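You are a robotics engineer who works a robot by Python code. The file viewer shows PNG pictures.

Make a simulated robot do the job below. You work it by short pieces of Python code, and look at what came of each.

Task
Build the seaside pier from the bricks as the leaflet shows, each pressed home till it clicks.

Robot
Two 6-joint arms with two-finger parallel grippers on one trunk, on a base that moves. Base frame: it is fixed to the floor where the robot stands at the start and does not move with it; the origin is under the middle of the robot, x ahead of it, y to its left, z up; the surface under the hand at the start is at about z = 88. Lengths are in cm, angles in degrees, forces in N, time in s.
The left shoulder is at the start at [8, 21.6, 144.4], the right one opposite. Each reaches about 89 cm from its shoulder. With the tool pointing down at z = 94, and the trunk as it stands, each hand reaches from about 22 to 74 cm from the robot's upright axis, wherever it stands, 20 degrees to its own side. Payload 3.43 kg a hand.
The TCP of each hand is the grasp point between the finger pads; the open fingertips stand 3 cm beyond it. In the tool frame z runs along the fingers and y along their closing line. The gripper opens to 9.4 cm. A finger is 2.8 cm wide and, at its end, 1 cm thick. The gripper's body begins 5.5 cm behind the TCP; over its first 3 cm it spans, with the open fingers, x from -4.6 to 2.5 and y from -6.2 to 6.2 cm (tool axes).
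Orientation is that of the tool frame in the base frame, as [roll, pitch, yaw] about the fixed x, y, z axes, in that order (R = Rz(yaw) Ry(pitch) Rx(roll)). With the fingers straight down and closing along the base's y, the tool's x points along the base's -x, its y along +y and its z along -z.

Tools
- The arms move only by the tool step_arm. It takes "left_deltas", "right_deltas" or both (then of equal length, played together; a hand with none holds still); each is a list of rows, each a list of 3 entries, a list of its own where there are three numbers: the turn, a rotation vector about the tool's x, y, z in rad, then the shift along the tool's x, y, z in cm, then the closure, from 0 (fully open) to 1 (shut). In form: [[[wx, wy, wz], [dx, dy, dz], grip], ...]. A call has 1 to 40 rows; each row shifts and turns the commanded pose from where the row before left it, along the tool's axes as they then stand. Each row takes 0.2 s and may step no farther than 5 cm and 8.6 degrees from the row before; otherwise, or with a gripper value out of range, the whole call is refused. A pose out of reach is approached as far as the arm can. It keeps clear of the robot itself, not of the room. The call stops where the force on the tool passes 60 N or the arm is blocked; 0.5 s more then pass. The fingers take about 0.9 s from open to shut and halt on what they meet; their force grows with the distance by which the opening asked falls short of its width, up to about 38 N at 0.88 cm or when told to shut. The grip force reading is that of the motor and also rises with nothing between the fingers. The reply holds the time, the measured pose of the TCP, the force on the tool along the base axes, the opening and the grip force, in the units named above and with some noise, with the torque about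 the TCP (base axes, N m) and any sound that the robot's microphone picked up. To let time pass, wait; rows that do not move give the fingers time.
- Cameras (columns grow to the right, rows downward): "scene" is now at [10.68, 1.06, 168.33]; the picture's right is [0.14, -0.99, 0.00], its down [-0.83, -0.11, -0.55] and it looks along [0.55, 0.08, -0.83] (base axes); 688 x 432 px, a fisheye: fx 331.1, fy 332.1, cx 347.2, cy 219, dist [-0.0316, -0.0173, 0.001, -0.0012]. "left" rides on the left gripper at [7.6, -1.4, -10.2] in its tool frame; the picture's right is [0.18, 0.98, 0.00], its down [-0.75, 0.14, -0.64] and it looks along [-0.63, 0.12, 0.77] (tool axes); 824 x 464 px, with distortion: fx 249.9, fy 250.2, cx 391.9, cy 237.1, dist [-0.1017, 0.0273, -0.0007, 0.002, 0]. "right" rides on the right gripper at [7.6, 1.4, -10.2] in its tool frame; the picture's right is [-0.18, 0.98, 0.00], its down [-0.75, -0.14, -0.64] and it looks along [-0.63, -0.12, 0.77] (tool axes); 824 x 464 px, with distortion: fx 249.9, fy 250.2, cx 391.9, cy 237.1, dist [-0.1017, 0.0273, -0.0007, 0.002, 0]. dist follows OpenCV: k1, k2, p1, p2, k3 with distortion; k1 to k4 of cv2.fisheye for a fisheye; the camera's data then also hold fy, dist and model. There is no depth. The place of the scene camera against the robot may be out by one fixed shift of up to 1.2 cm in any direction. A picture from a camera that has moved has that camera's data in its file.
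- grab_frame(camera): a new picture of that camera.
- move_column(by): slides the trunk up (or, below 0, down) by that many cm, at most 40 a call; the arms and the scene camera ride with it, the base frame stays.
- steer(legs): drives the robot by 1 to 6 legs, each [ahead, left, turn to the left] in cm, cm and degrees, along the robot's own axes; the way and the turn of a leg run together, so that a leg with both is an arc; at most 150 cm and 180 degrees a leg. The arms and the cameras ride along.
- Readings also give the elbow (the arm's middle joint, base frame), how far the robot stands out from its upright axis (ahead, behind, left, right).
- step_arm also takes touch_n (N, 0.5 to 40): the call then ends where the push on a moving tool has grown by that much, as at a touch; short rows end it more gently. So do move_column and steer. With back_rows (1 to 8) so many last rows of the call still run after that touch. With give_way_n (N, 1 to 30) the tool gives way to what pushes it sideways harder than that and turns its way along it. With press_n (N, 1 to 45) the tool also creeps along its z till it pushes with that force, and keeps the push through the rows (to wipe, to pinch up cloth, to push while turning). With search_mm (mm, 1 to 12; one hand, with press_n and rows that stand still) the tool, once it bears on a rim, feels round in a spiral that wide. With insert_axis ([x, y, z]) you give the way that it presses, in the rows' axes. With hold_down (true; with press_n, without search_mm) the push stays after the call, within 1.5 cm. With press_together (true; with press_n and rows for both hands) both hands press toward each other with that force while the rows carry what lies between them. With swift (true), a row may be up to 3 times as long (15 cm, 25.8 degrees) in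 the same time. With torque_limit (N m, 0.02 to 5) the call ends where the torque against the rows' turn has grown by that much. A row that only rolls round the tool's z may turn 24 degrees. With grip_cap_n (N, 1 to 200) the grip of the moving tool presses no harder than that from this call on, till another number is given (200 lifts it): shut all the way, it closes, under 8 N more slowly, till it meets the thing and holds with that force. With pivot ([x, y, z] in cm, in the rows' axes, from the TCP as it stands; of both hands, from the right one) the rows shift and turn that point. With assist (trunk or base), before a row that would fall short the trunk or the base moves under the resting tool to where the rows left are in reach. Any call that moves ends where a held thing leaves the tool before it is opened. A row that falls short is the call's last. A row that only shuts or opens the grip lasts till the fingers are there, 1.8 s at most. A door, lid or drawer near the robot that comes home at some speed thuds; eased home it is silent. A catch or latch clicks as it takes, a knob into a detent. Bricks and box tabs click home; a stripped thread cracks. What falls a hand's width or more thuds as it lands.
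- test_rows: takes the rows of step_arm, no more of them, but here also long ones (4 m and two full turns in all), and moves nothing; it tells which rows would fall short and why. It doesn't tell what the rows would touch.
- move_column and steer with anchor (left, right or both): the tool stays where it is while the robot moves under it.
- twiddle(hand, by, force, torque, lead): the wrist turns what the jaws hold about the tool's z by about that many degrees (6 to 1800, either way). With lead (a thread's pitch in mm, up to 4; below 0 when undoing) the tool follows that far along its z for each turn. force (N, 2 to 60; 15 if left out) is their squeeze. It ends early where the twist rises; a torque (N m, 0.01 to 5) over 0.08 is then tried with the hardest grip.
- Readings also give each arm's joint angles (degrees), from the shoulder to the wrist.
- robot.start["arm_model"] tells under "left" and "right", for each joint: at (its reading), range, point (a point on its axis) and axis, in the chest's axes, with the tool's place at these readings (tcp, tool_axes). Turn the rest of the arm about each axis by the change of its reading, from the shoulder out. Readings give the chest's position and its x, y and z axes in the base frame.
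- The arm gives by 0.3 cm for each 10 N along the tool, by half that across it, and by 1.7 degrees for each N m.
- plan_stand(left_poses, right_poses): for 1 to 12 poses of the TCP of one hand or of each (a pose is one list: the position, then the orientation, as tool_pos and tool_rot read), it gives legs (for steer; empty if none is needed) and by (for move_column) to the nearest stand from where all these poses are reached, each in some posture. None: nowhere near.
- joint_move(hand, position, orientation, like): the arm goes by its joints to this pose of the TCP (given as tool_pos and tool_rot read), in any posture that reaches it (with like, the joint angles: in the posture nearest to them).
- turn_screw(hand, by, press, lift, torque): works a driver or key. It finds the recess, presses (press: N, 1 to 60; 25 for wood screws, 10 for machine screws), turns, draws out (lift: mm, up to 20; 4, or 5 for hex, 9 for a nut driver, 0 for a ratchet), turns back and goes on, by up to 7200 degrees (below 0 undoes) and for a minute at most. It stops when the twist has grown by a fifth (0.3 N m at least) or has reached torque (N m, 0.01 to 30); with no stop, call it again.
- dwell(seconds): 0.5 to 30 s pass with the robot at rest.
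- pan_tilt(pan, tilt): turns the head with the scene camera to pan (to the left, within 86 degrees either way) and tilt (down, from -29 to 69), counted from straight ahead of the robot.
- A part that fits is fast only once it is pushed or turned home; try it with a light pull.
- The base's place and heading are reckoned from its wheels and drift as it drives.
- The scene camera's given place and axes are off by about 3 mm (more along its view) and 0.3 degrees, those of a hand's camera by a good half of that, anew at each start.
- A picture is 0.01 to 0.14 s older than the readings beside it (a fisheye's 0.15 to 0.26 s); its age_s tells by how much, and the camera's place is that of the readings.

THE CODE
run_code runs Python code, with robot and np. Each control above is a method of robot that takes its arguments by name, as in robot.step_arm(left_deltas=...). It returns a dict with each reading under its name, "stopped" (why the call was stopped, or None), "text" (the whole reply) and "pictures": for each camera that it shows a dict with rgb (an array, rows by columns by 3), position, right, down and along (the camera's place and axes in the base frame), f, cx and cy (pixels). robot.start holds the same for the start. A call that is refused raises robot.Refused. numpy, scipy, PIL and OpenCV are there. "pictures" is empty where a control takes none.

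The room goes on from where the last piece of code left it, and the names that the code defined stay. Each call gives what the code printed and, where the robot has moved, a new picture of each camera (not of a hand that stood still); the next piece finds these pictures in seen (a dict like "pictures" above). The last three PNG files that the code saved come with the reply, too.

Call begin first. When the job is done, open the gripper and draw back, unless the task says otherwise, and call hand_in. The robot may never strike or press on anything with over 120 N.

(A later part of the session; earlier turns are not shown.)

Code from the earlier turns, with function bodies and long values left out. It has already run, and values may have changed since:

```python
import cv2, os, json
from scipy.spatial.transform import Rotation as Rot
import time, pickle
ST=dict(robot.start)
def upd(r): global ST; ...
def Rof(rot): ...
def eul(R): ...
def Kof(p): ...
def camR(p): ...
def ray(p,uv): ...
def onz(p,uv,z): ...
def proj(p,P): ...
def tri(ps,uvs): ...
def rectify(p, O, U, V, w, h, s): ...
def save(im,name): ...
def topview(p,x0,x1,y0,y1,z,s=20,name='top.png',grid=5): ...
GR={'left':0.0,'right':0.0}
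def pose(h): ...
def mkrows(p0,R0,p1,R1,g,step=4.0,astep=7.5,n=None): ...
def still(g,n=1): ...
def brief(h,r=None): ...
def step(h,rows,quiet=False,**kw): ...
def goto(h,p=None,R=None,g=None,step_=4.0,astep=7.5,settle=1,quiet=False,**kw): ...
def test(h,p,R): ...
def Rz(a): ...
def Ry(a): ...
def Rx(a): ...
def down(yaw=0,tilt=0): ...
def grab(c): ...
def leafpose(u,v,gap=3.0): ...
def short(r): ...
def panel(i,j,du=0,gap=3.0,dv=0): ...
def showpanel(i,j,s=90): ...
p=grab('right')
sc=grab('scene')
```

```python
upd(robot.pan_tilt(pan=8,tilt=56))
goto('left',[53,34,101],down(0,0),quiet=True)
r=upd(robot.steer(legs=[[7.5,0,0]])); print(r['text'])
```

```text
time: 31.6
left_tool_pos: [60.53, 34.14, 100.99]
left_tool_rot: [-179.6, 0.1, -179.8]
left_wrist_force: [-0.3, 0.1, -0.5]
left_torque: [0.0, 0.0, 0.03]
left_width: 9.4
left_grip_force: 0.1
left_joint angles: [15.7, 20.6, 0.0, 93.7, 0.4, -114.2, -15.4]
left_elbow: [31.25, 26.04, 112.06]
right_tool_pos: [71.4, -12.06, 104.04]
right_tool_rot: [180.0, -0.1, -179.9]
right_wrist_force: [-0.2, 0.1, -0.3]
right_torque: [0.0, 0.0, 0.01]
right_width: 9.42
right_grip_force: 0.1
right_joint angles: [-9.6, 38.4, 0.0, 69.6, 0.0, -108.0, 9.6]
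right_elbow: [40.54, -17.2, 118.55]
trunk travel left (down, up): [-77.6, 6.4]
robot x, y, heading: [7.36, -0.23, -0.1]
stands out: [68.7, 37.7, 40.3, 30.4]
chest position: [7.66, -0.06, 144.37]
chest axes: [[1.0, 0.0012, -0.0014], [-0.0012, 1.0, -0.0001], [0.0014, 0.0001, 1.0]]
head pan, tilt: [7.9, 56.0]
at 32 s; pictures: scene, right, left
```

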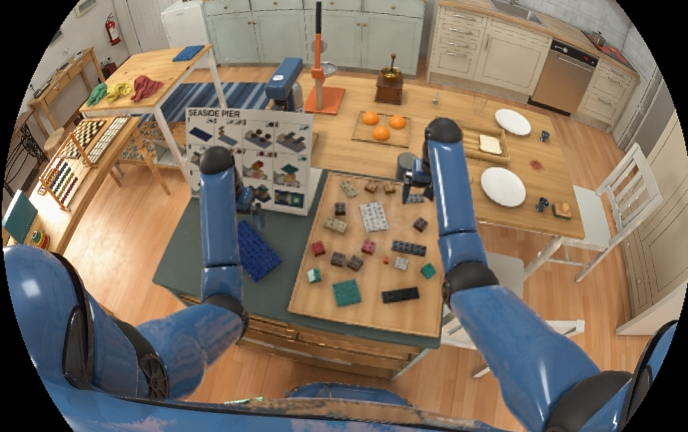

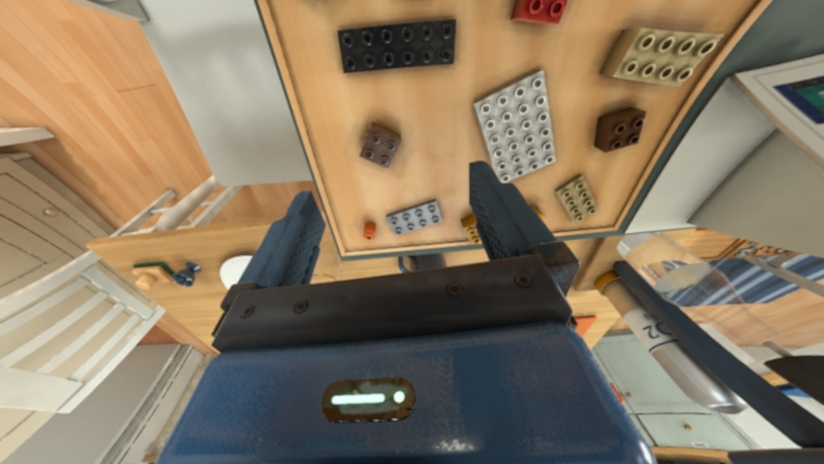

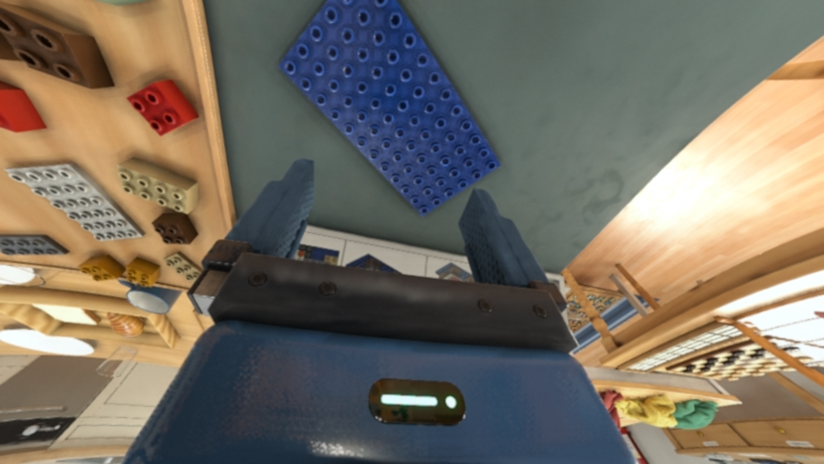

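```python
def err(h,p,R):
    p0,R0_=pose(h); return np.array(p)-p0, np.degrees(Rot.from_matrix(R@R0_.T).as_rotvec())
def shot(h,n=2):
    ps=[grab(h) for _ in range(n)]
    q=dict(ps[0]); q['rgb']=np.mean([x['rgb'] for x in ps],0).round().astype(np.uint8)
    q['tp'],q['tR']=pose(h); q['hand']=h; q['w']=ST[h+'_width']
    return q
def wait(s=0.5): return upd(robot.dwell(seconds=s))
CAL=[]
for (x,y,z,yaw) in [(58,34,96,0),(58,34,96,-39),(58,34,100,-39),(58,34,96,-90),(58,34,96,-130),(58,34,99,-130),(58,34,99,0),(58,34,96,51),(60,36,100,51),(58,34,96,100),(58,34,96,141),(55,30,94,51)]:
    r=goto('left',[x,y,z],down(yaw),settle=3,quiet=True)
    if short(r) or r['stopped']: brief('left',r); break
    wait(); print(yaw,*err('left',[x,y,z],down(yaw)),ST['left_joint angles'])
    CAL.append(shot('left'))
save(np.vstack([np.hstack([cv2.resize(c['rgb'][:280,200:620],None,fx=.9,fy=.9) for c in CAL[i:i+4]]) for i in range(0,len(CAL)-3,4)]),'a.png')
```

```text
0 [ 0.23 -0.02 -0.19] [-0.1 -0.  -0.2] [16.2, 14.8, 0.0, 93.0, -0.1, -107.8, -16.1]
-39 [-0.22  0.17  0.12] [-0.06 -0.08 -0.2 ] [16.0, 15.2, 0.0, 92.2, -0.1, -107.4, -55.0]
-39 [ 0.14 -0.12  0.08] [-0.14 -0.01  0.4 ] [16.4, 16.5, 0.0, 97.8, -0.1, -114.4, -55.9]
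-90 [-0.2  -0.05 -0.07] [ 0.1  0.3 -0. ] [16.2, 15.0, 0.0, 92.8, 0.2, -107.5, -106.2]
-130 [-0.03  0.06  0.04] [ 0.36 -0.04 -0.  ] [16.3, 14.9, 0.0, 92.7, 0.3, -107.6, -146.3]
-130 [ 0.16 -0.12 -0.13] [-0.21 -0.09 -0.  ] [16.2, 16.0, 0.0, 96.9, -0.2, -112.8, -146.3]
0 [-0.04  0.15  0.11] [ 0.3 -0.   0.3] [16.3, 16.1, 0.0, 96.5, 0.4, -112.5, -16.4]
51 [0.12 0.01 0.12] [-0.22  0.05 -0.3 ] [16.2, 15.0, 0.0, 92.6, -0.2, -107.4, 35.0]
51 [ 0.02 -0.01 -0.2 ] [-0.08  0.06  0.2 ] [17.8, 20.5, 0.0, 92.2, -0.1, -112.6, 32.9]
100 [-0.11  0.12  0.  ] [-0.13  0.18  0.1 ] [16.1, 15.1, 0.0, 92.3, -0.1, -107.3, 83.7]
141 [ 0.1  -0.22  0.02] [-0.13 -0.16 -0.1 ] [16.3, 15.1, 0.0, 92.4, -0.1, -107.6, 124.6]
51 [-0.03  0.25  0.06] [ 0.39 -0.31 -0.3 ] [11.8, 8.7, 0.0, 97.4, 0.2, -106.5, 39.4]
at 62 s; pictures: scene, left, a.png
```

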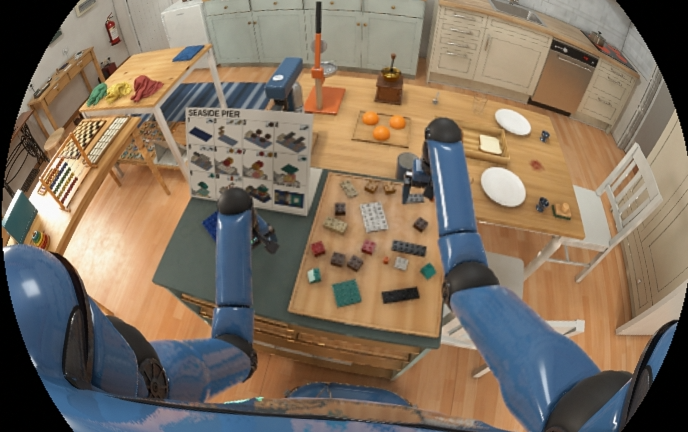

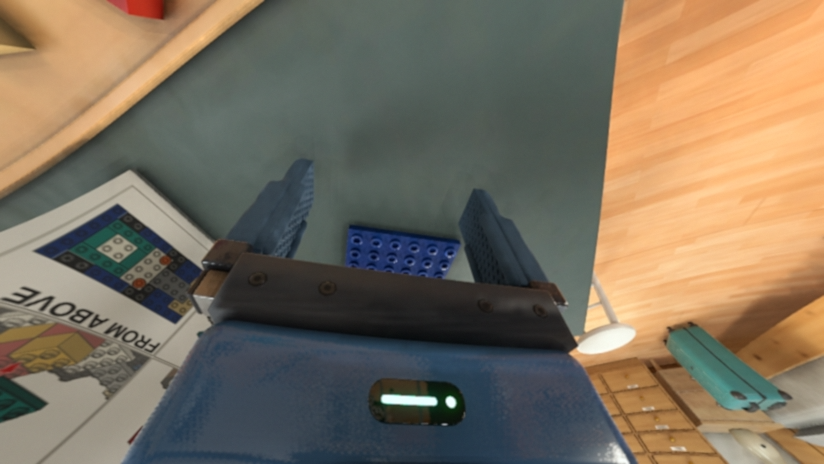

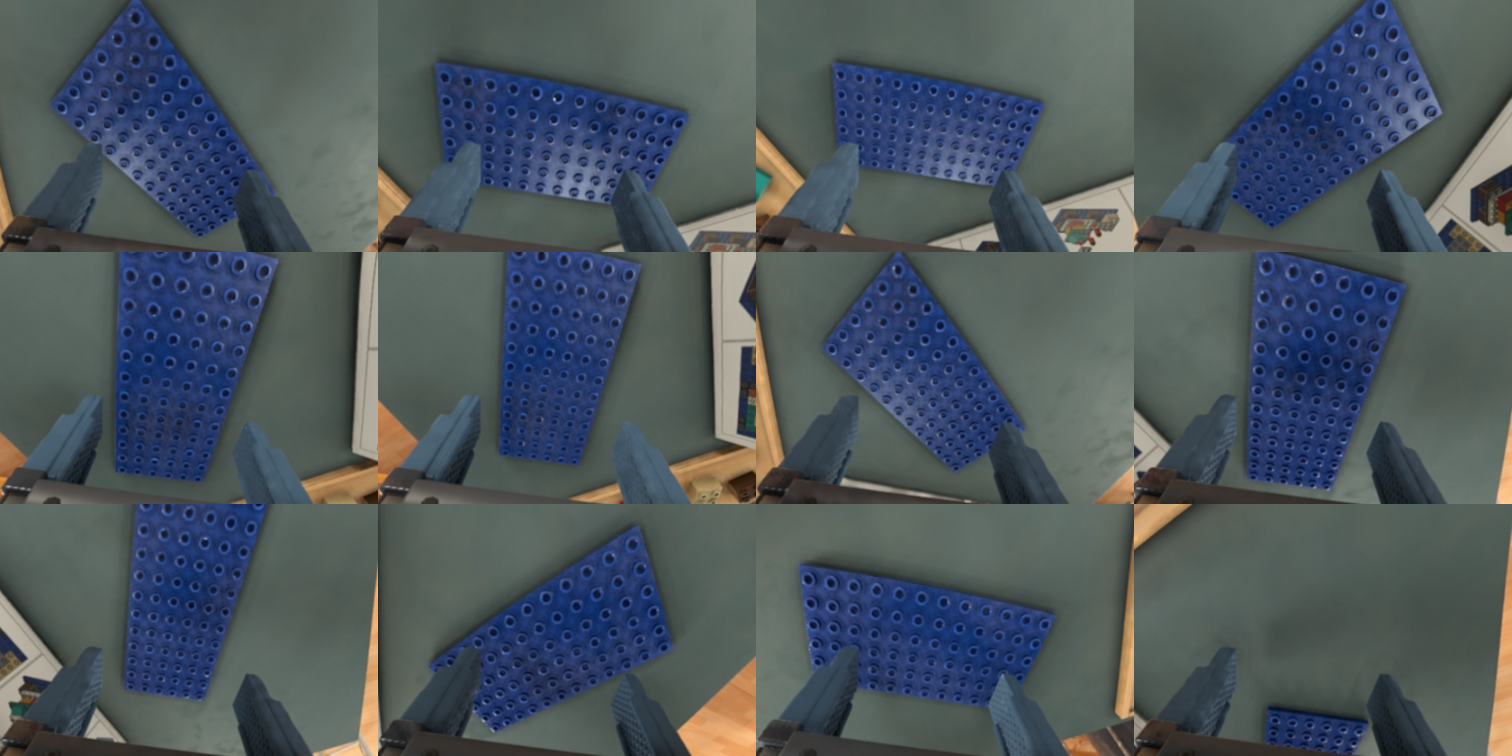

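```python
print(ST['text'])
a=topview(CAL[-1],40,78,15,60,88.7,16,None); b=topview(CAL[-2],40,78,15,60,88.7,16,None)
save(np.hstack([a,b]),'a.png')
r=goto('left',[55,30,99],down(51),settle=3)
topview(shot('left'),40,78,15,60,88.7,16,'b.png')
```

```text
time: 61.6
left_tool_pos: [55.03, 29.75, 93.94]
left_tool_rot: [180.0, -0.5, -128.7]
left_wrist_force: [-0.5, 0.3, 1.0]
left_mean force: [0.0, -0.05, 0.08]
left_torque: [0.0, 0.0, 0.0]
left_width: 9.4
left_grip_force: 0.1
left_joint angles: [11.8, 8.7, 0.0, 97.4, 0.2, -106.5, 39.4]
left_elbow: [24.18, 23.27, 109.33]
right_tool_pos: [71.44, -12.05, 104.13]
right_tool_rot: [180.0, 0.0, -179.9]
right_wrist_force: [-0.2, -0.1, 0.4]
right_mean force: [0.12, 0.0, -0.21]
right_torque: [0.0, -0.03, -0.03]
right_width: 9.42
right_grip_force: 0.0
right_joint angles: [-9.6, 38.4, 0.0, 69.6, 0.0, -108.0, 9.6]
right_elbow: [40.54, -17.2, 118.55]
trunk travel left (down, up): [-77.6, 6.4]
robot x, y, heading: [7.34, -0.23, -0.1]
stands out: [68.6, 37.7, 34.9, 30.4]
chest position: [7.4, -0.11, 144.43]
chest axes: [[1.0, 0.0012, -0.0003], [-0.0012, 1.0, 0.0], [0.0003, 0.0, 1.0]]
head pan, tilt: [7.9, 56.0]
left t 62.7 pos [54.95, 30.28, 98.96] rot [-179.6, 0.0, -129.3] F [0.9, -0.3, 1.0] T [-0.02, 0.0, 0.0] w 9.4 gf 0.0 | stop: None
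   >> left joints allow a turn about the tool's z of: [210.0, -130.0]
at 63 s; pictures: scene, left, a.png, b.png
```

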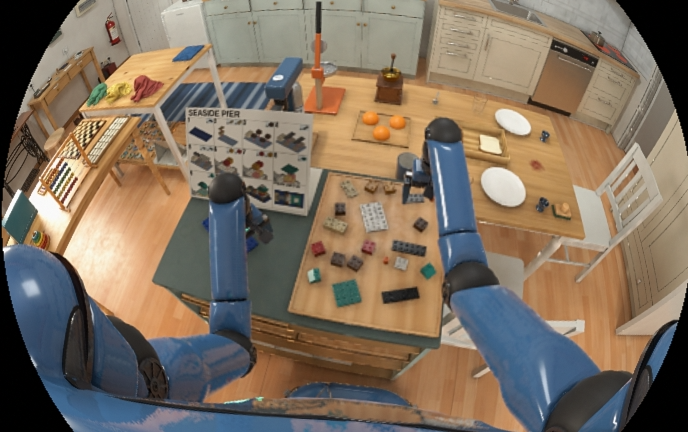

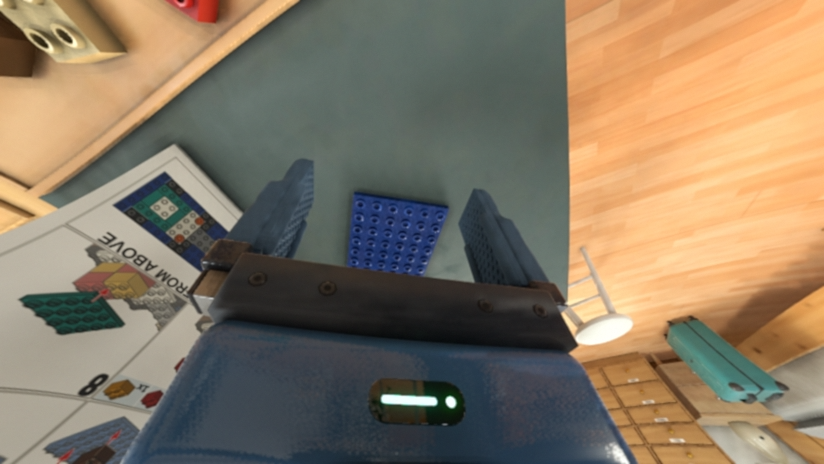

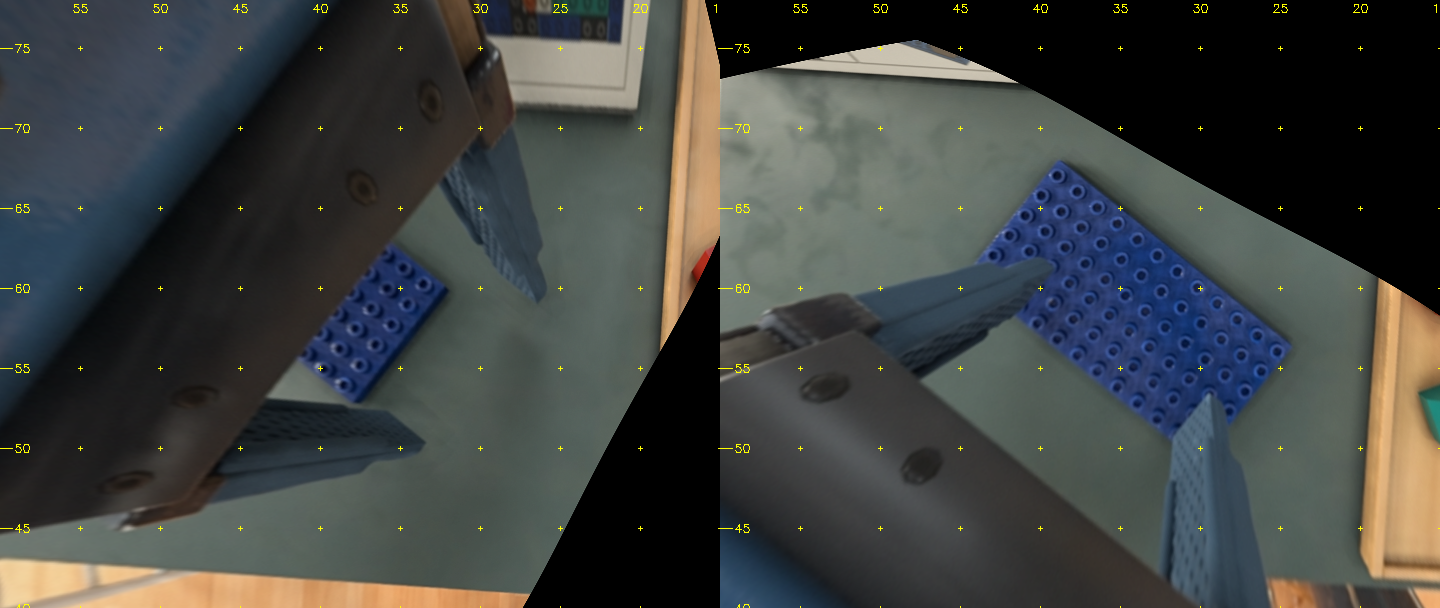

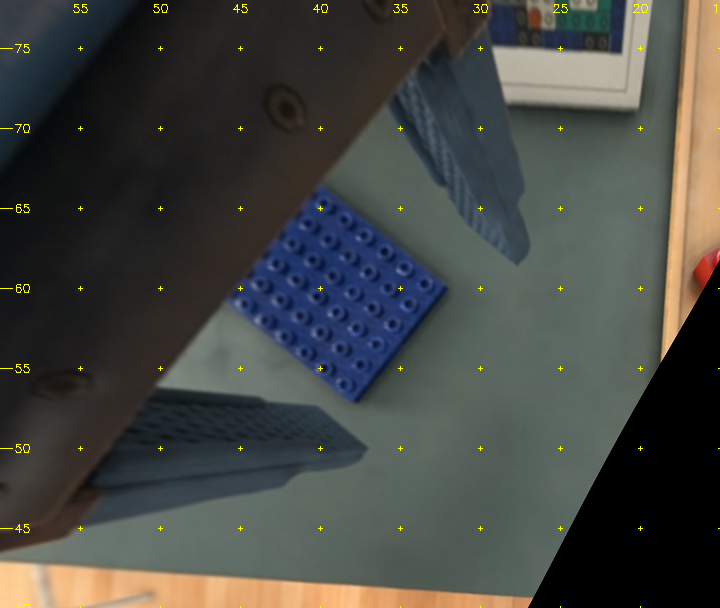

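```python
r=goto('left',[62,42,101],down(0),settle=3); wait(1)
p=shot('left'); topview(p,45,80,25,62,88.7,26,'a.png')
r=goto('left',[50,55,101],down(20),settle=3); wait(1)
sc=grab('scene'); topview(sc,35,95,-25,65,88.5,15,'b.png')
```

```text
left t 65.4 pos [62.09, 41.76, 101.05] rot [179.6, 0.0, -179.8] F [0.4, 0.3, -0.7] T [-0.01, 0.0, 0.01] w 9.4 gf 0.1 | stop: None
   >> left joints allow a turn about the tool's z of: [140.0, -190.0]
left t 68.2 pos [49.9, 55.16, 100.98] rot [-179.9, -0.1, -160.1] F [0.1, 0.6, 0.6] T [0.03, 0.0, 0.02] w 9.4 gf 0.1 | stop: None
   >> left joints allow a turn about the tool's z of: [140.0, -190.0]
at 69 s; pictures: scene, left, a.png, b.png
```

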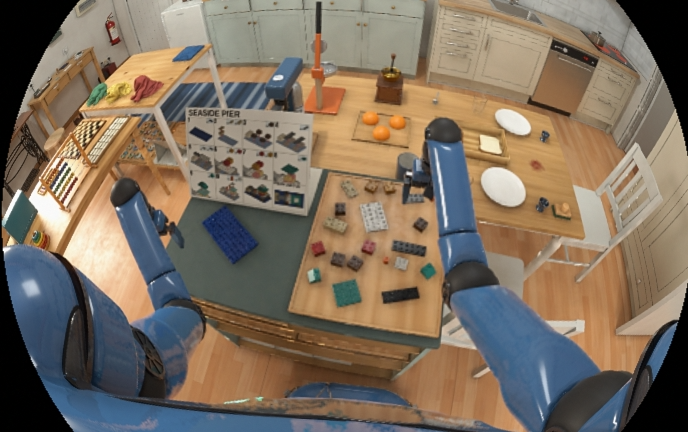

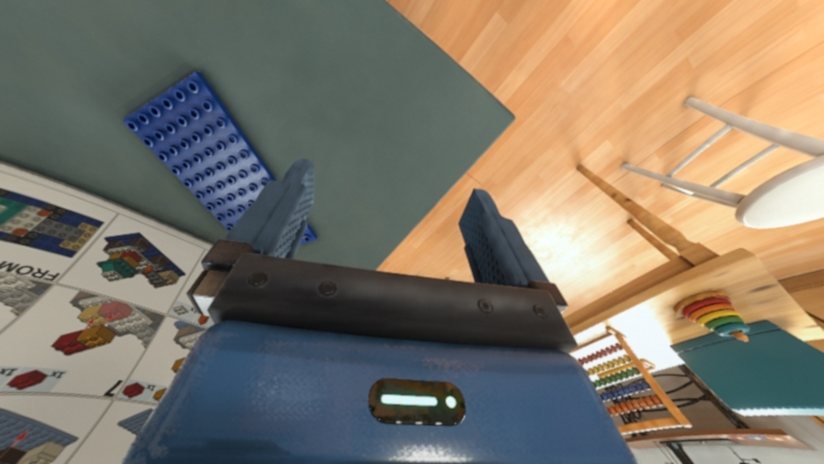

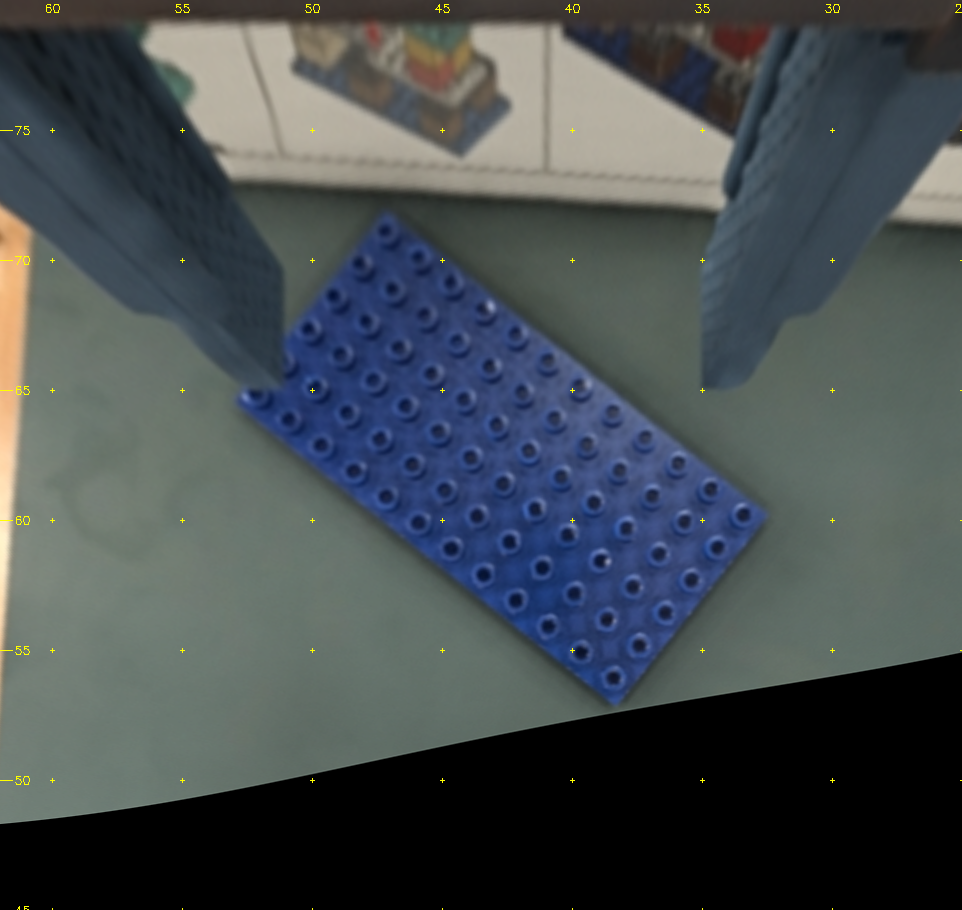

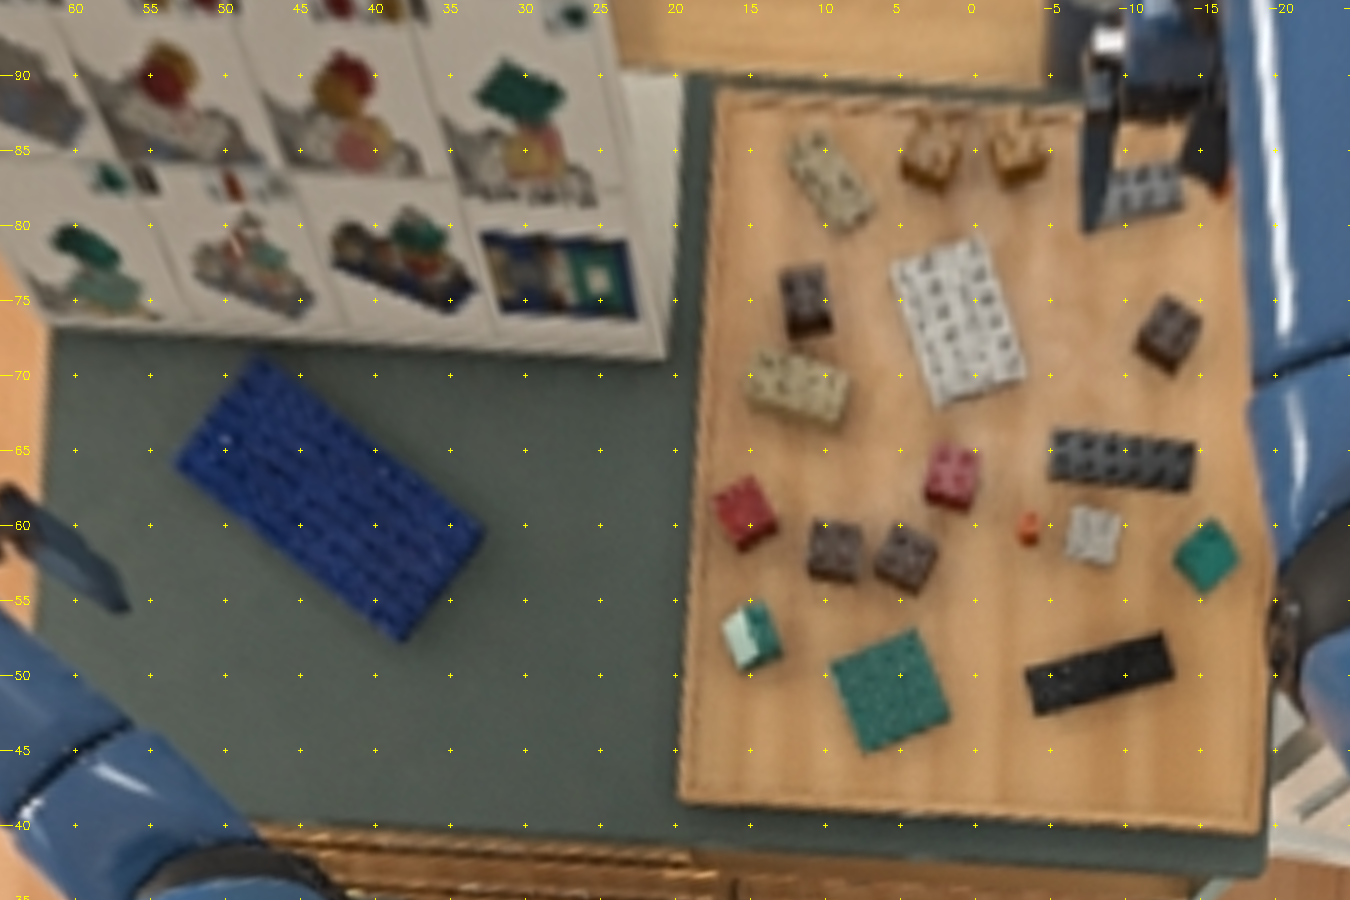

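```python
from scipy.optimize import least_squares
from scipy import ndimage as ndi
pickle.dump(CAL,open('cal.pkl','wb'))
# nominal hand-eye from data
for c in CAL[:3]:
    print(c['tR'].T@(c['position']-c['tp']), Rot.from_matrix(c['tR'].T@camR(c)).as_euler('xyz',degrees=True))
HE={}
HE['left']=(np.mean([c['tR'].T@(c['position']-c['tp']) for c in CAL],0), Rot.from_matrix([c['tR'].T@camR(c) for c in CAL]).mean().as_matrix())
COR={'left':np.zeros(6),'right':np.zeros(6)}
def toolpose_from_cam(c):
    t,Rc=HE[c['hand']]; R=camR(c)@Rc.T; return np.array(c['position'])-R@t,R
def corr(c,x=None):
    x=COR[c['hand']] if x is None else x
    q=dict(c); M=camR(c); 
    tR=M@HE[c['hand']][1].T
    q['position']=np.array(c['position'])+tR@x[:3]
    M2=M@Rot.from_rotvec(np.radians(x[3:6])).as_matrix()
    q['right'],q['down'],q['along']=M2.T
    return q
def studs(nx,ny,pitch=1.6):
    return np.array([[(i-(nx-1)/2)*pitch,(j-(ny-1)/2)*pitch,0] for i in range(nx) for j in range(ny)])
def place(P,x,y,z,th): return P@Rz(th).T+[x,y,z]
# gripper mask (open) for left camera
MASK={}
m=np.ones((464,824),np.uint8)
cv2.fillPoly(m,[np.array([(298,153),(320,157),(320,215),(300,252),(462,272),(454,220),(472,184),(492,186),(560,275),(824,464),(0,464),(190,290),(265,178)])],0); MASK['left']=m
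def ringscore(g,s):
    # correlation with dark hole + bright ring
    r=np.hypot(*np.meshgrid(np.arange(-int(.6*s),int(.6*s)+1),np.arange(-int(.6*s),int(.6*s)+1)))/s
    hole=np.clip((0.27-r)*s/2+.5,0,1); ring=np.clip((r-0.31)*s/2+.5,0,1)*np.clip((0.48-r)*s/2+.5,0,1)
    k=ring/ring.sum()-hole/hole.sum()
    return cv2.filter2D(g,-1,k.astype(np.float32))
def findstuds(p,P,rad=0.5,s=30,ax=None,mask=None):
    # P world points (same plane z); returns pixel obs, score
    out=[];sc_=[]
    U,V=(np.array([1.,0,0]),np.array([0,1.,0])) if ax is None else (ax[:,0],ax[:,1])
    for q in P:
        uv=proj(p,q)[0]
        if not(8<uv[0]<816 and 8<uv[1]<456) or (mask is not None and mask[max(0,int(uv[1])-5):int(uv[1])+6,int(uv[0])-5:int(uv[0])+6].min()==0):
            out.append([np.nan,np.nan]);sc_.append(0);continue
        W=rad+0.7
        im=rectify(p,q-W*U-W*V,U,V,2*W,2*W,s).astype(np.float32)
        g=np.log(im.mean(2)+8); S=ringscore(g,s)
        n=S.shape[0]; cc=(np.arange(n)+.5)/s-W; X,Y=np.meshgrid(cc,cc)
        S2=np.where(np.hypot(X,Y)<rad,S,-9); i,j=np.unravel_index(S2.argmax(),S.shape)
        dx=(S[i,j-1]-S[i,j+1])/(2*(S[i,j-1]-2*S[i,j]+S[i,j+1])-1e-9); dy=(S[i-1,j]-S[i+1,j])/(2*(S[i-1,j]-2*S[i,j]+S[i+1,j])-1e-9)
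        dx=np.clip(dx,-1,1);dy=np.clip(dy,-1,1)
        out.append(proj(p,q+U*(cc[j]+dx/s)+V*(cc[i]+dy/s))[0]); sc_.append(S[i,j])
    return np.array(out),np.array(sc_)
x0=np.array([58.45,34.3,89.0,51.3,1.6])
OBS=[]
for c in CAL[:11]:
    P=place(studs(12,6),*x0[:4]); uv,s_=findstuds(c,P,0.65,mask=MASK['left']); ok=s_>0.15
    d=onz(c,uv[ok],89.0)-P[ok]; print(ok.sum(),np.median(d,0),d.std(0)); OBS.append((uv,ok))
def res(x):
    P=place(studs(12,6,x[4]),*x[:4]); o=[]
    for c,(uv,ok) in zip(CAL,OBS): o.append((proj(corr(c,x[5:11]),P[ok])-uv[ok]).ravel())
    return np.concatenate(o)
sol=least_squares(res,np.r_[x0,np.zeros(6)],loss='soft_l1',f_scale=0.5); print(np.round(sol.x,3).tolist(), np.median(np.abs(sol.fun)))
P=place(studs(12,6,sol.x[4]),*sol.x[:4])
for c,(uv,ok) in zip(CAL,OBS):
    d=onz(corr(c,sol.x[5:]),uv[ok],sol.x[2])-P[ok]; print(np.round(np.median(d,0),3).tolist(),np.round(d.std(0),3).tolist())
```

```text
[  7.53  -1.54 -10.13] [-39.97   0.02  79.35]
[  7.87  -1.4  -10.24] [-39.91  -0.03  79.47]
[  7.64  -1.37 -10.28] [-39.99  -0.15  79.35]
60 [-0.1   0.09  0.  ] [0.05 0.04 0.  ]
54 [-0.23  0.22  0.  ] [0.09 0.11 0.  ]
64 [-0.14  0.14  0.  ] [0.03 0.03 0.  ]
63 [-0.1   0.14  0.  ] [0.02 0.04 0.  ]
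69 [-0.21  0.25  0.  ] [0.08 0.05 0.  ]
70 [-0.17  0.09  0.  ] [0.01 0.02 0.  ]
67 [-0.2   0.16  0.  ] [0.03 0.04 0.  ]
66 [-0.19  0.15  0.  ] [0.04 0.07 0.  ]
63 [-0.14  0.14  0.  ] [0.03 0.06 0.  ]
58 [-0.16  0.19  0.  ] [0.05 0.07 0.  ]
58 [0.04 0.18 0.  ] [0.06 0.06 0.  ]
[58.315, 34.475, 80.068, 51.69, 1.609, 0.142, -0.143, 8.713, -0.22, 0.493, -0.293] 0.4625633237338036
[0.03, -0.05, 0.0] [0.017, 0.016, 0.0]
[-0.106, 0.074, 0.0] [0.095, 0.107, 0.0]
[0.013, -0.011, 0.0] [0.019, 0.021, 0.0]
[0.107, -0.031, 0.0] [0.014, 0.014, 0.0]
[-0.041, 0.03, 0.0] [0.078, 0.05, 0.0]
[-0.009, -0.059, 0.0] [0.025, 0.027, 0.0]
[-0.044, -0.024, 0.0] [0.012, 0.017, 0.0]
[-0.058, 0.03, 0.0] [0.014, 0.017, 0.0]
[-0.019, -0.016, 0.0] [0.017, 0.023, 0.0]
[-0.02, 0.029, 0.0] [0.022, 0.026, 0.0]
[0.144, 0.022, 0.0] [0.033, 0.024, 0.0]
at 69 s; pictures: none, as the robot has not moved
```

```python
def setcam(c,pos,M):
    q=dict(c); q['position']=np.array(pos); q['right'],q['down'],q['along']=M.T; return q
xb=np.array([58.315,34.475,89.0,51.69])
P=place(studs(12,6,1.6),*xb)
PNP=[]
for k,c in enumerate(CAL[:11]):
    uv,s_=findstuds(c,P,0.5,mask=MASK['left']); ok=s_>0.15; OBS[k]=(uv,ok)
    f=lambda x:(proj(setcam(c,c['position']+x[:3],Rot.from_rotvec(np.radians(x[3:])).as_matrix()@camR(c)),P[ok])-uv[ok]).ravel()
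    s=least_squares(f,np.zeros(6),loss='soft_l1',f_scale=0.3)
    pos=c['position']+s.x[:3]; M=Rot.from_rotvec(np.radians(s.x[3:])).as_matrix()@camR(c); PNP.append((pos,M))
    print(k,'rms',np.round(np.sqrt(np.mean(s.fun**2)),2),'given in tool',c['tR'].T@(c['position']-c['tp']),'pnp in tool',c['tR'].T@(pos-c['tp']),Rot.from_matrix(c['tR'].T@M).as_euler('xyz',degrees=True),'pnp-given',c['tR'].T@s.x[:3],c['tR'].T@s.x[3:], 'age',c['age_s'])
def camfromtool(c,x):
    t,Rc=HE[c['hand']]
    return setcam(c,c['tp']+c['tR']@(t+x[:3]),c['tR']@Rc@Rot.from_rotvec(np.radians(x[3:6])).as_matrix())
for name,fn in (('given',corr),('tool',camfromtool)):
    def res(x):
        P=place(studs(12,6,x[4]),*x[:4]); o=[]
        for c,(uv,ok) in zip(CAL,OBS): o.append((proj(fn(c,x[5:11]),P[ok])-uv[ok]).ravel())
        return np.r_[np.concatenate(o),x[7]*20]
    sol=least_squares(res,np.r_[x0,np.zeros(6)],loss='soft_l1',f_scale=0.5); print(name,np.round(sol.x,3).tolist(), np.median(np.abs(sol.fun)))
    P=place(studs(12,6,sol.x[4]),*sol.x[:4])
    for c,(uv,ok) in zip(CAL,OBS):
        d=onz(fn(c,sol.x[5:]),uv[ok],sol.x[2])-P[ok]; print('  ',np.round(np.median(d,0),3).tolist(),np.round(d.std(0),3).tolist())
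```

```text
0 rms 0.15 given in tool [  7.53  -1.54 -10.13] pnp in tool [  7.58  -1.68 -10.27] [-40.02   0.57  78.91] pnp-given [ 0.05 -0.15 -0.14] [-0.55  0.05 -0.44] age 0.072
1 rms 0.2 given in tool [  7.87  -1.4  -10.24] pnp in tool [  7.69  -1.5  -10.42] [-39.58   0.23  79.01] pnp-given [-0.17 -0.11 -0.18] [-0.19  0.37 -0.47] age 0.074
2 rms 0.16 given in tool [  7.64  -1.37 -10.28] pnp in tool [  7.55  -1.4  -10.45] [-39.62  -0.09  78.97] pnp-given [-0.08 -0.03 -0.17] [ 0.01  0.37 -0.38] age 0.075
3 rms 0.12 given in tool [  7.52  -1.53 -10.29] pnp in tool [  7.67  -1.62 -10.36] [-40.16  -0.05  78.9 ] pnp-given [ 0.15 -0.09 -0.07] [ 0.02 -0.27 -0.42] age 0.078
4 rms 0.13 given in tool [  7.54  -1.7  -10.32] pnp in tool [  7.64  -1.68 -10.36] [-40.09   0.06  78.87] pnp-given [ 0.1   0.02 -0.05] [-0.04 -0.29 -0.5 ] age 0.08
5 rms 0.14 given in tool [  7.48  -1.36 -10.26] pnp in tool [  7.59  -1.48 -10.29] [-40.01   0.15  78.86] pnp-given [ 0.11 -0.12 -0.02] [-0.08 -0.07 -0.5 ] age 0.081
6 rms 0.14 given in tool [  7.74  -1.3  -10.24] pnp in tool [  7.66  -1.54 -10.42] [-40.04   0.46  78.88] pnp-given [-0.08 -0.24 -0.17] [-0.48  0.17 -0.48] age 0.086
7 rms 0.13 given in tool [  7.51  -1.4  -10.28] pnp in tool [  7.61  -1.61 -10.43] [-40.24   0.29  78.88] pnp-given [ 0.09 -0.21 -0.15] [-0.32 -0.25 -0.49] age 0.088
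8 rms 0.12 given in tool [  7.6   -1.39 -10.11] pnp in tool [  7.67  -1.59 -10.31] [-40.2    0.39  78.93] pnp-given [ 0.07 -0.21 -0.2 ] [-0.41 -0.11 -0.52] age 0.073
9 rms 0.1 given in tool [  7.42  -1.38 -10.09] pnp in tool [  7.58  -1.52 -10.31] [-40.19   0.11  78.92] pnp-given [ 0.15 -0.14 -0.22] [-0.11 -0.19 -0.45] age 0.102
10 rms 0.11 given in tool [  7.71  -1.5  -10.11] pnp in tool [  7.73  -1.48 -10.35] [-40.05   0.14  79.05] pnp-given [ 0.01  0.01 -0.24] [-0.13 -0.13 -0.38] age 0.094
given [58.308, 34.468, 88.743, 51.09, 1.607, 0.085, 0.032, 0.008, 0.009, -0.109, 0.018] 0.5233793206800215
   [0.057, -0.077, 0.0] [0.026, 0.018, 0.0]
   [-0.059, 0.05, 0.0] [0.019, 0.021, 0.0]
   [0.023, -0.029, 0.0] [0.017, 0.025, 0.0]
   [0.07, -0.037, 0.0] [0.013, 0.016, 0.0]
   [-0.06, 0.06, 0.0] [0.02, 0.013, 0.0]
   [-0.019, -0.082, 0.0] [0.029, 0.023, 0.0]
   [-0.047, 0.004, 0.0] [0.019, 0.017, 0.0]
   [-0.038, 0.016, 0.0] [0.013, 0.022, 0.0]
   [-0.02, -0.019, 0.0] [0.013, 0.026, 0.0]
   [-0.033, 0.029, 0.0] [0.023, 0.025, 0.0]
   [0.157, 0.031, 0.0] [0.035, 0.018, 0.0]
tool [58.36, 34.444, 88.697, 52.554, 1.627, 0.224, -0.633, -0.016, -0.618, 1.771, -0.418] 0.4700625704551271
   [-0.002, 0.038, 0.0] [0.044, 0.031, 0.0]
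   [0.084, -0.135, 0.0] [0.03, 0.028, 0.0]
   [0.021, 0.012, 0.0] [0.03, 0.037, 0.0]
   [0.042, 0.034, 0.0] [0.021, 0.025, 0.0]
   [0.032, -0.024, 0.0] [0.02, 0.027, 0.0]
   [-0.094, 0.064, 0.0] [0.018, 0.028, 0.0]
   [0.016, -0.06, 0.0] [0.02, 0.03, 0.0]
   [-0.069, -0.059, 0.0] [0.034, 0.027, 0.0]
   [-0.019, -0.014, 0.0] [0.021, 0.014, 0.0]
   [0.019, -0.019, 0.0] [0.023, 0.02, 0.0]
   [-0.092, 0.167, 0.0] [0.021, 0.025, 0.0]
at 69 s; pictures: none, as the robot has not moved
```

```python
HE['left']=(np.array([7.63,-1.55,-10.30]),Rot.from_euler('xyz',[-40.02,0.2,78.93],degrees=True).as_matrix())
def toolcam(c):
    t,Rc=HE[c['hand']]; return setcam(c,t,Rc)
def worldcam(c):
    t,Rc=HE[c['hand']]; return setcam(c,c['tp']+c['tR']@t,c['tR']@Rc)
c=CAL[-1]; tc=toolcam(c)
a=rectify(tc,[3,-4.7,-4],[-1,0,0],[0,0,1],6,8,80).copy(); b=rectify(tc,[3,4.7,-4],[-1,0,0],[0,0,1],6,8,80).copy()
for im in (a,b):
    for x in range(-2,3):
        for z in range(-3,4): cv2.drawMarker(im,(int((3-x)*80),int((z+4)*80)),(255,255,0) if (x,z)!=(0,0) else (255,0,0),cv2.MARKER_CROSS,7,1)
save(np.hstack([a,b]),'a.png')
save(cv2.resize(c['rgb'][140:300,210:570],None,fx=4,fy=4,interpolation=cv2.INTER_CUBIC),'b.png')
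```

```text
at 69 s; pictures: a.png, b.png
```

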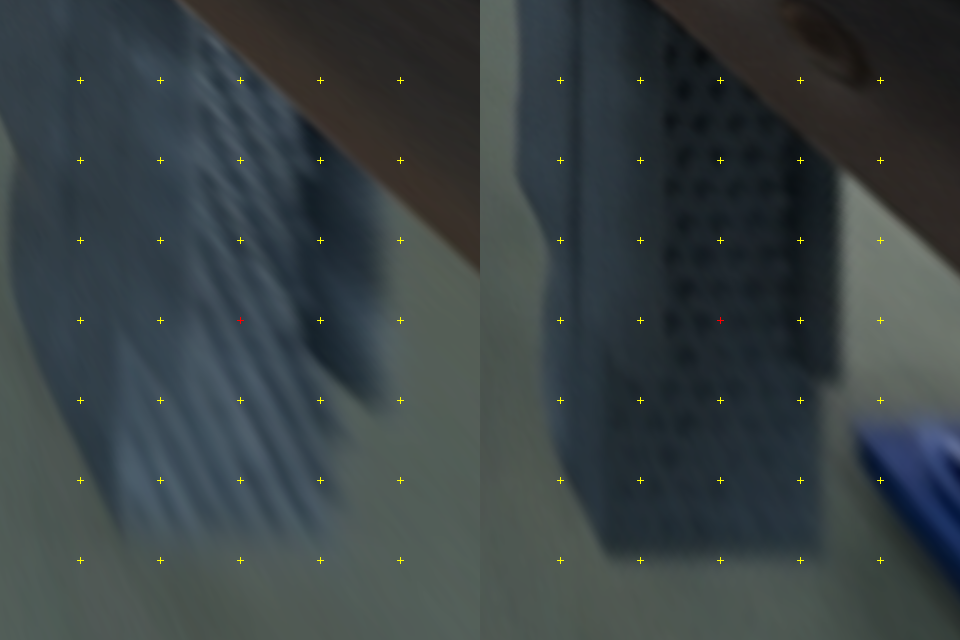

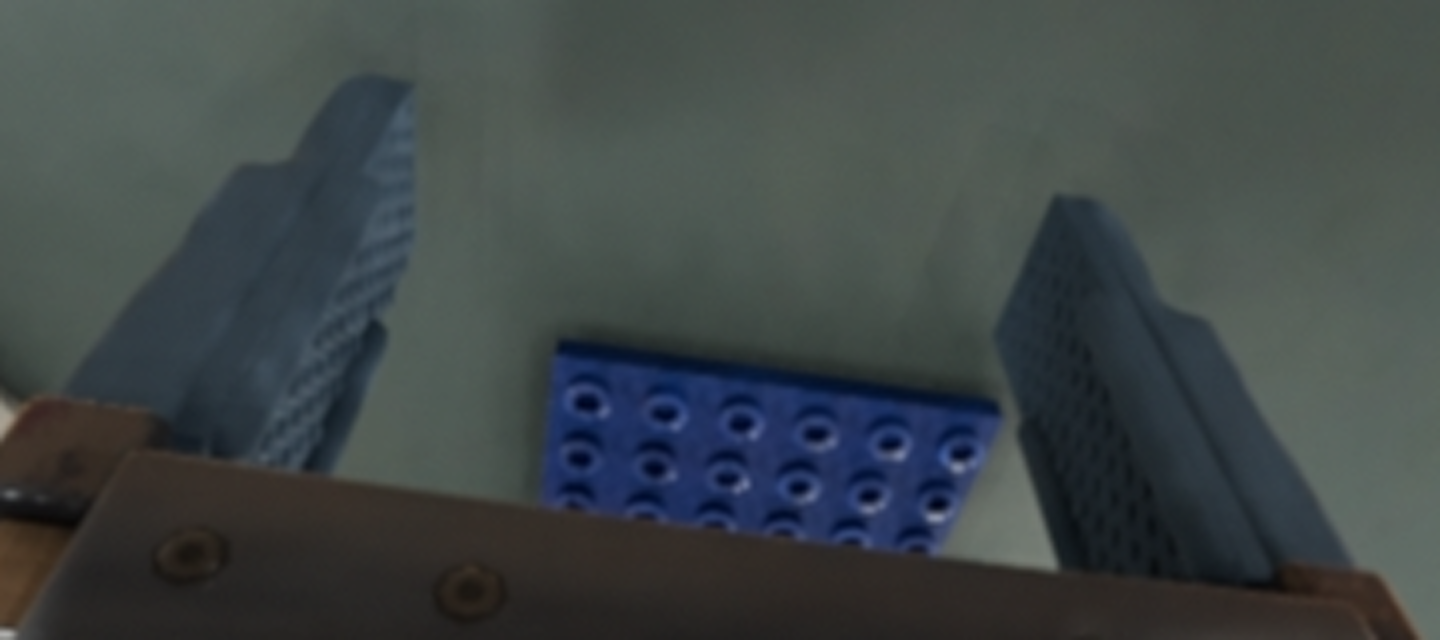

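```python
def lin(h,d,n=None,g=None,settle=0,quiet=True,**kw):
    # world-frame shift
    p0,R=pose(h); g=GR[h] if g is None else g
    n=n or int(max(1,np.ceil(np.linalg.norm(d)/4)))
    return step(h,mkrows(p0,R,p0+np.array(d,float),R,g,n=n)+still(g,settle),quiet=quiet,**kw)
def touchdown(h,dist,tn=3,stepcm=0.1):
    n=int(np.ceil(dist/stepcm)); assert n<=40
    return lin(h,[0,0,-dist],n=n,touch_n=tn,quiet=False)
goto('left',[52,28,97],down(0),g=1.0,settle=4)
goto('left',[52,28,92.2],down(0),settle=2)
touchdown('left',2.0); r=wait(); print(ST['left_tool_pos'],ST['left_mean force'])
p=shot('left'); save(cv2.resize(p['rgb'][120:300,260:520],None,fx=4,fy=4,interpolation=cv2.INTER_CUBIC),'a.png')
lin('left',[0,0,5],settle=1)
goto('left',[47,13.5,96],down(0),settle=2)
goto('left',[47,13.5,93],down(0),settle=2)
touchdown('left',2.5); r=wait(); print(ST['left_tool_pos'],ST['left_mean force'])
lin('left',[0,0,5],settle=1)
```

```text
left t 71.5 pos [52.11, 28.01, 97.08] rot [-180.0, -0.1, -179.7] F [0.7, -0.4, 0.8] T [0.01, 0.01, -0.01] w 0.0 gf 29.6 | stop: None
   >> left joints allow a turn about the tool's z of: [160.0, -180.0]
left t 72.6 pos [52.01, 27.85, 92.16] rot [-179.8, -0.1, 179.8] F [0.6, -0.3, -0.5] T [0.01, -0.03, 0.04] w 0.0 gf 29.5 | stop: None
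   >> left joints allow a turn about the tool's z of: [160.0, -180.0]
left t 75.8 pos [52.07, 27.9, 90.94] rot [-179.8, -0.1, 179.8] F [-0.6, 0.8, 0.5] T [-0.03, 0.02, 0.05] w 0.0 gf 29.7 | stop: stopped in row 13 (left hand): the force on the tool changed by as much as was asked; the commanded pose now lies on the row's line, as far along as the tool got
   >> left joints allow a turn about the tool's z of: [160.0, -180.0]
   >> stopped in row 13 (left hand): the force on the tool changed by as much as was asked; the commanded pose now lies on the row's line, as far along as the tool got
[52.07, 27.9, 90.94] [-0.84, 0.1, 1.1]
left t 78.8 pos [46.98, 13.55, 95.97] rot [179.7, -0.2, 179.8] F [0.2, -0.1, 0.9] T [0.0, -0.03, 0.01] w 0.0 gf 29.5 | stop: None
   >> left joints allow a turn about the tool's z of: [180.0, -150.0]
left t 79.5 pos [46.8, 13.5, 92.96] rot [-179.9, 0.3, -179.8] F [-0.3, 0.6, -0.8] T [-0.02, -0.03, 0.01] w 0.0 gf 29.5 | stop: None
   >> left joints allow a turn about the tool's z of: [180.0, -150.0]
left t 82.5 pos [47.07, 13.3, 91.92] rot [-179.9, 0.2, -179.8] F [0.1, 0.0, 1.0] T [0.0, 0.04, -0.01] w 0.0 gf 29.3 | stop: stopped in row 13 (left hand): the force on the tool changed by as much as was asked; the commanded pose now lies on the row's line, as far along as the tool got
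   >> left joints allow a turn about the tool's z of: [180.0, -150.0]
   >> stopped in row 13 (left hand): the force on the tool changed by as much as was asked; the commanded pose now lies on the row's line, as far along as the tool got
[47.07, 13.3, 91.92] [-0.46, 0.06, 0.8]
at 84 s; pictures: scene, left, a.png
```

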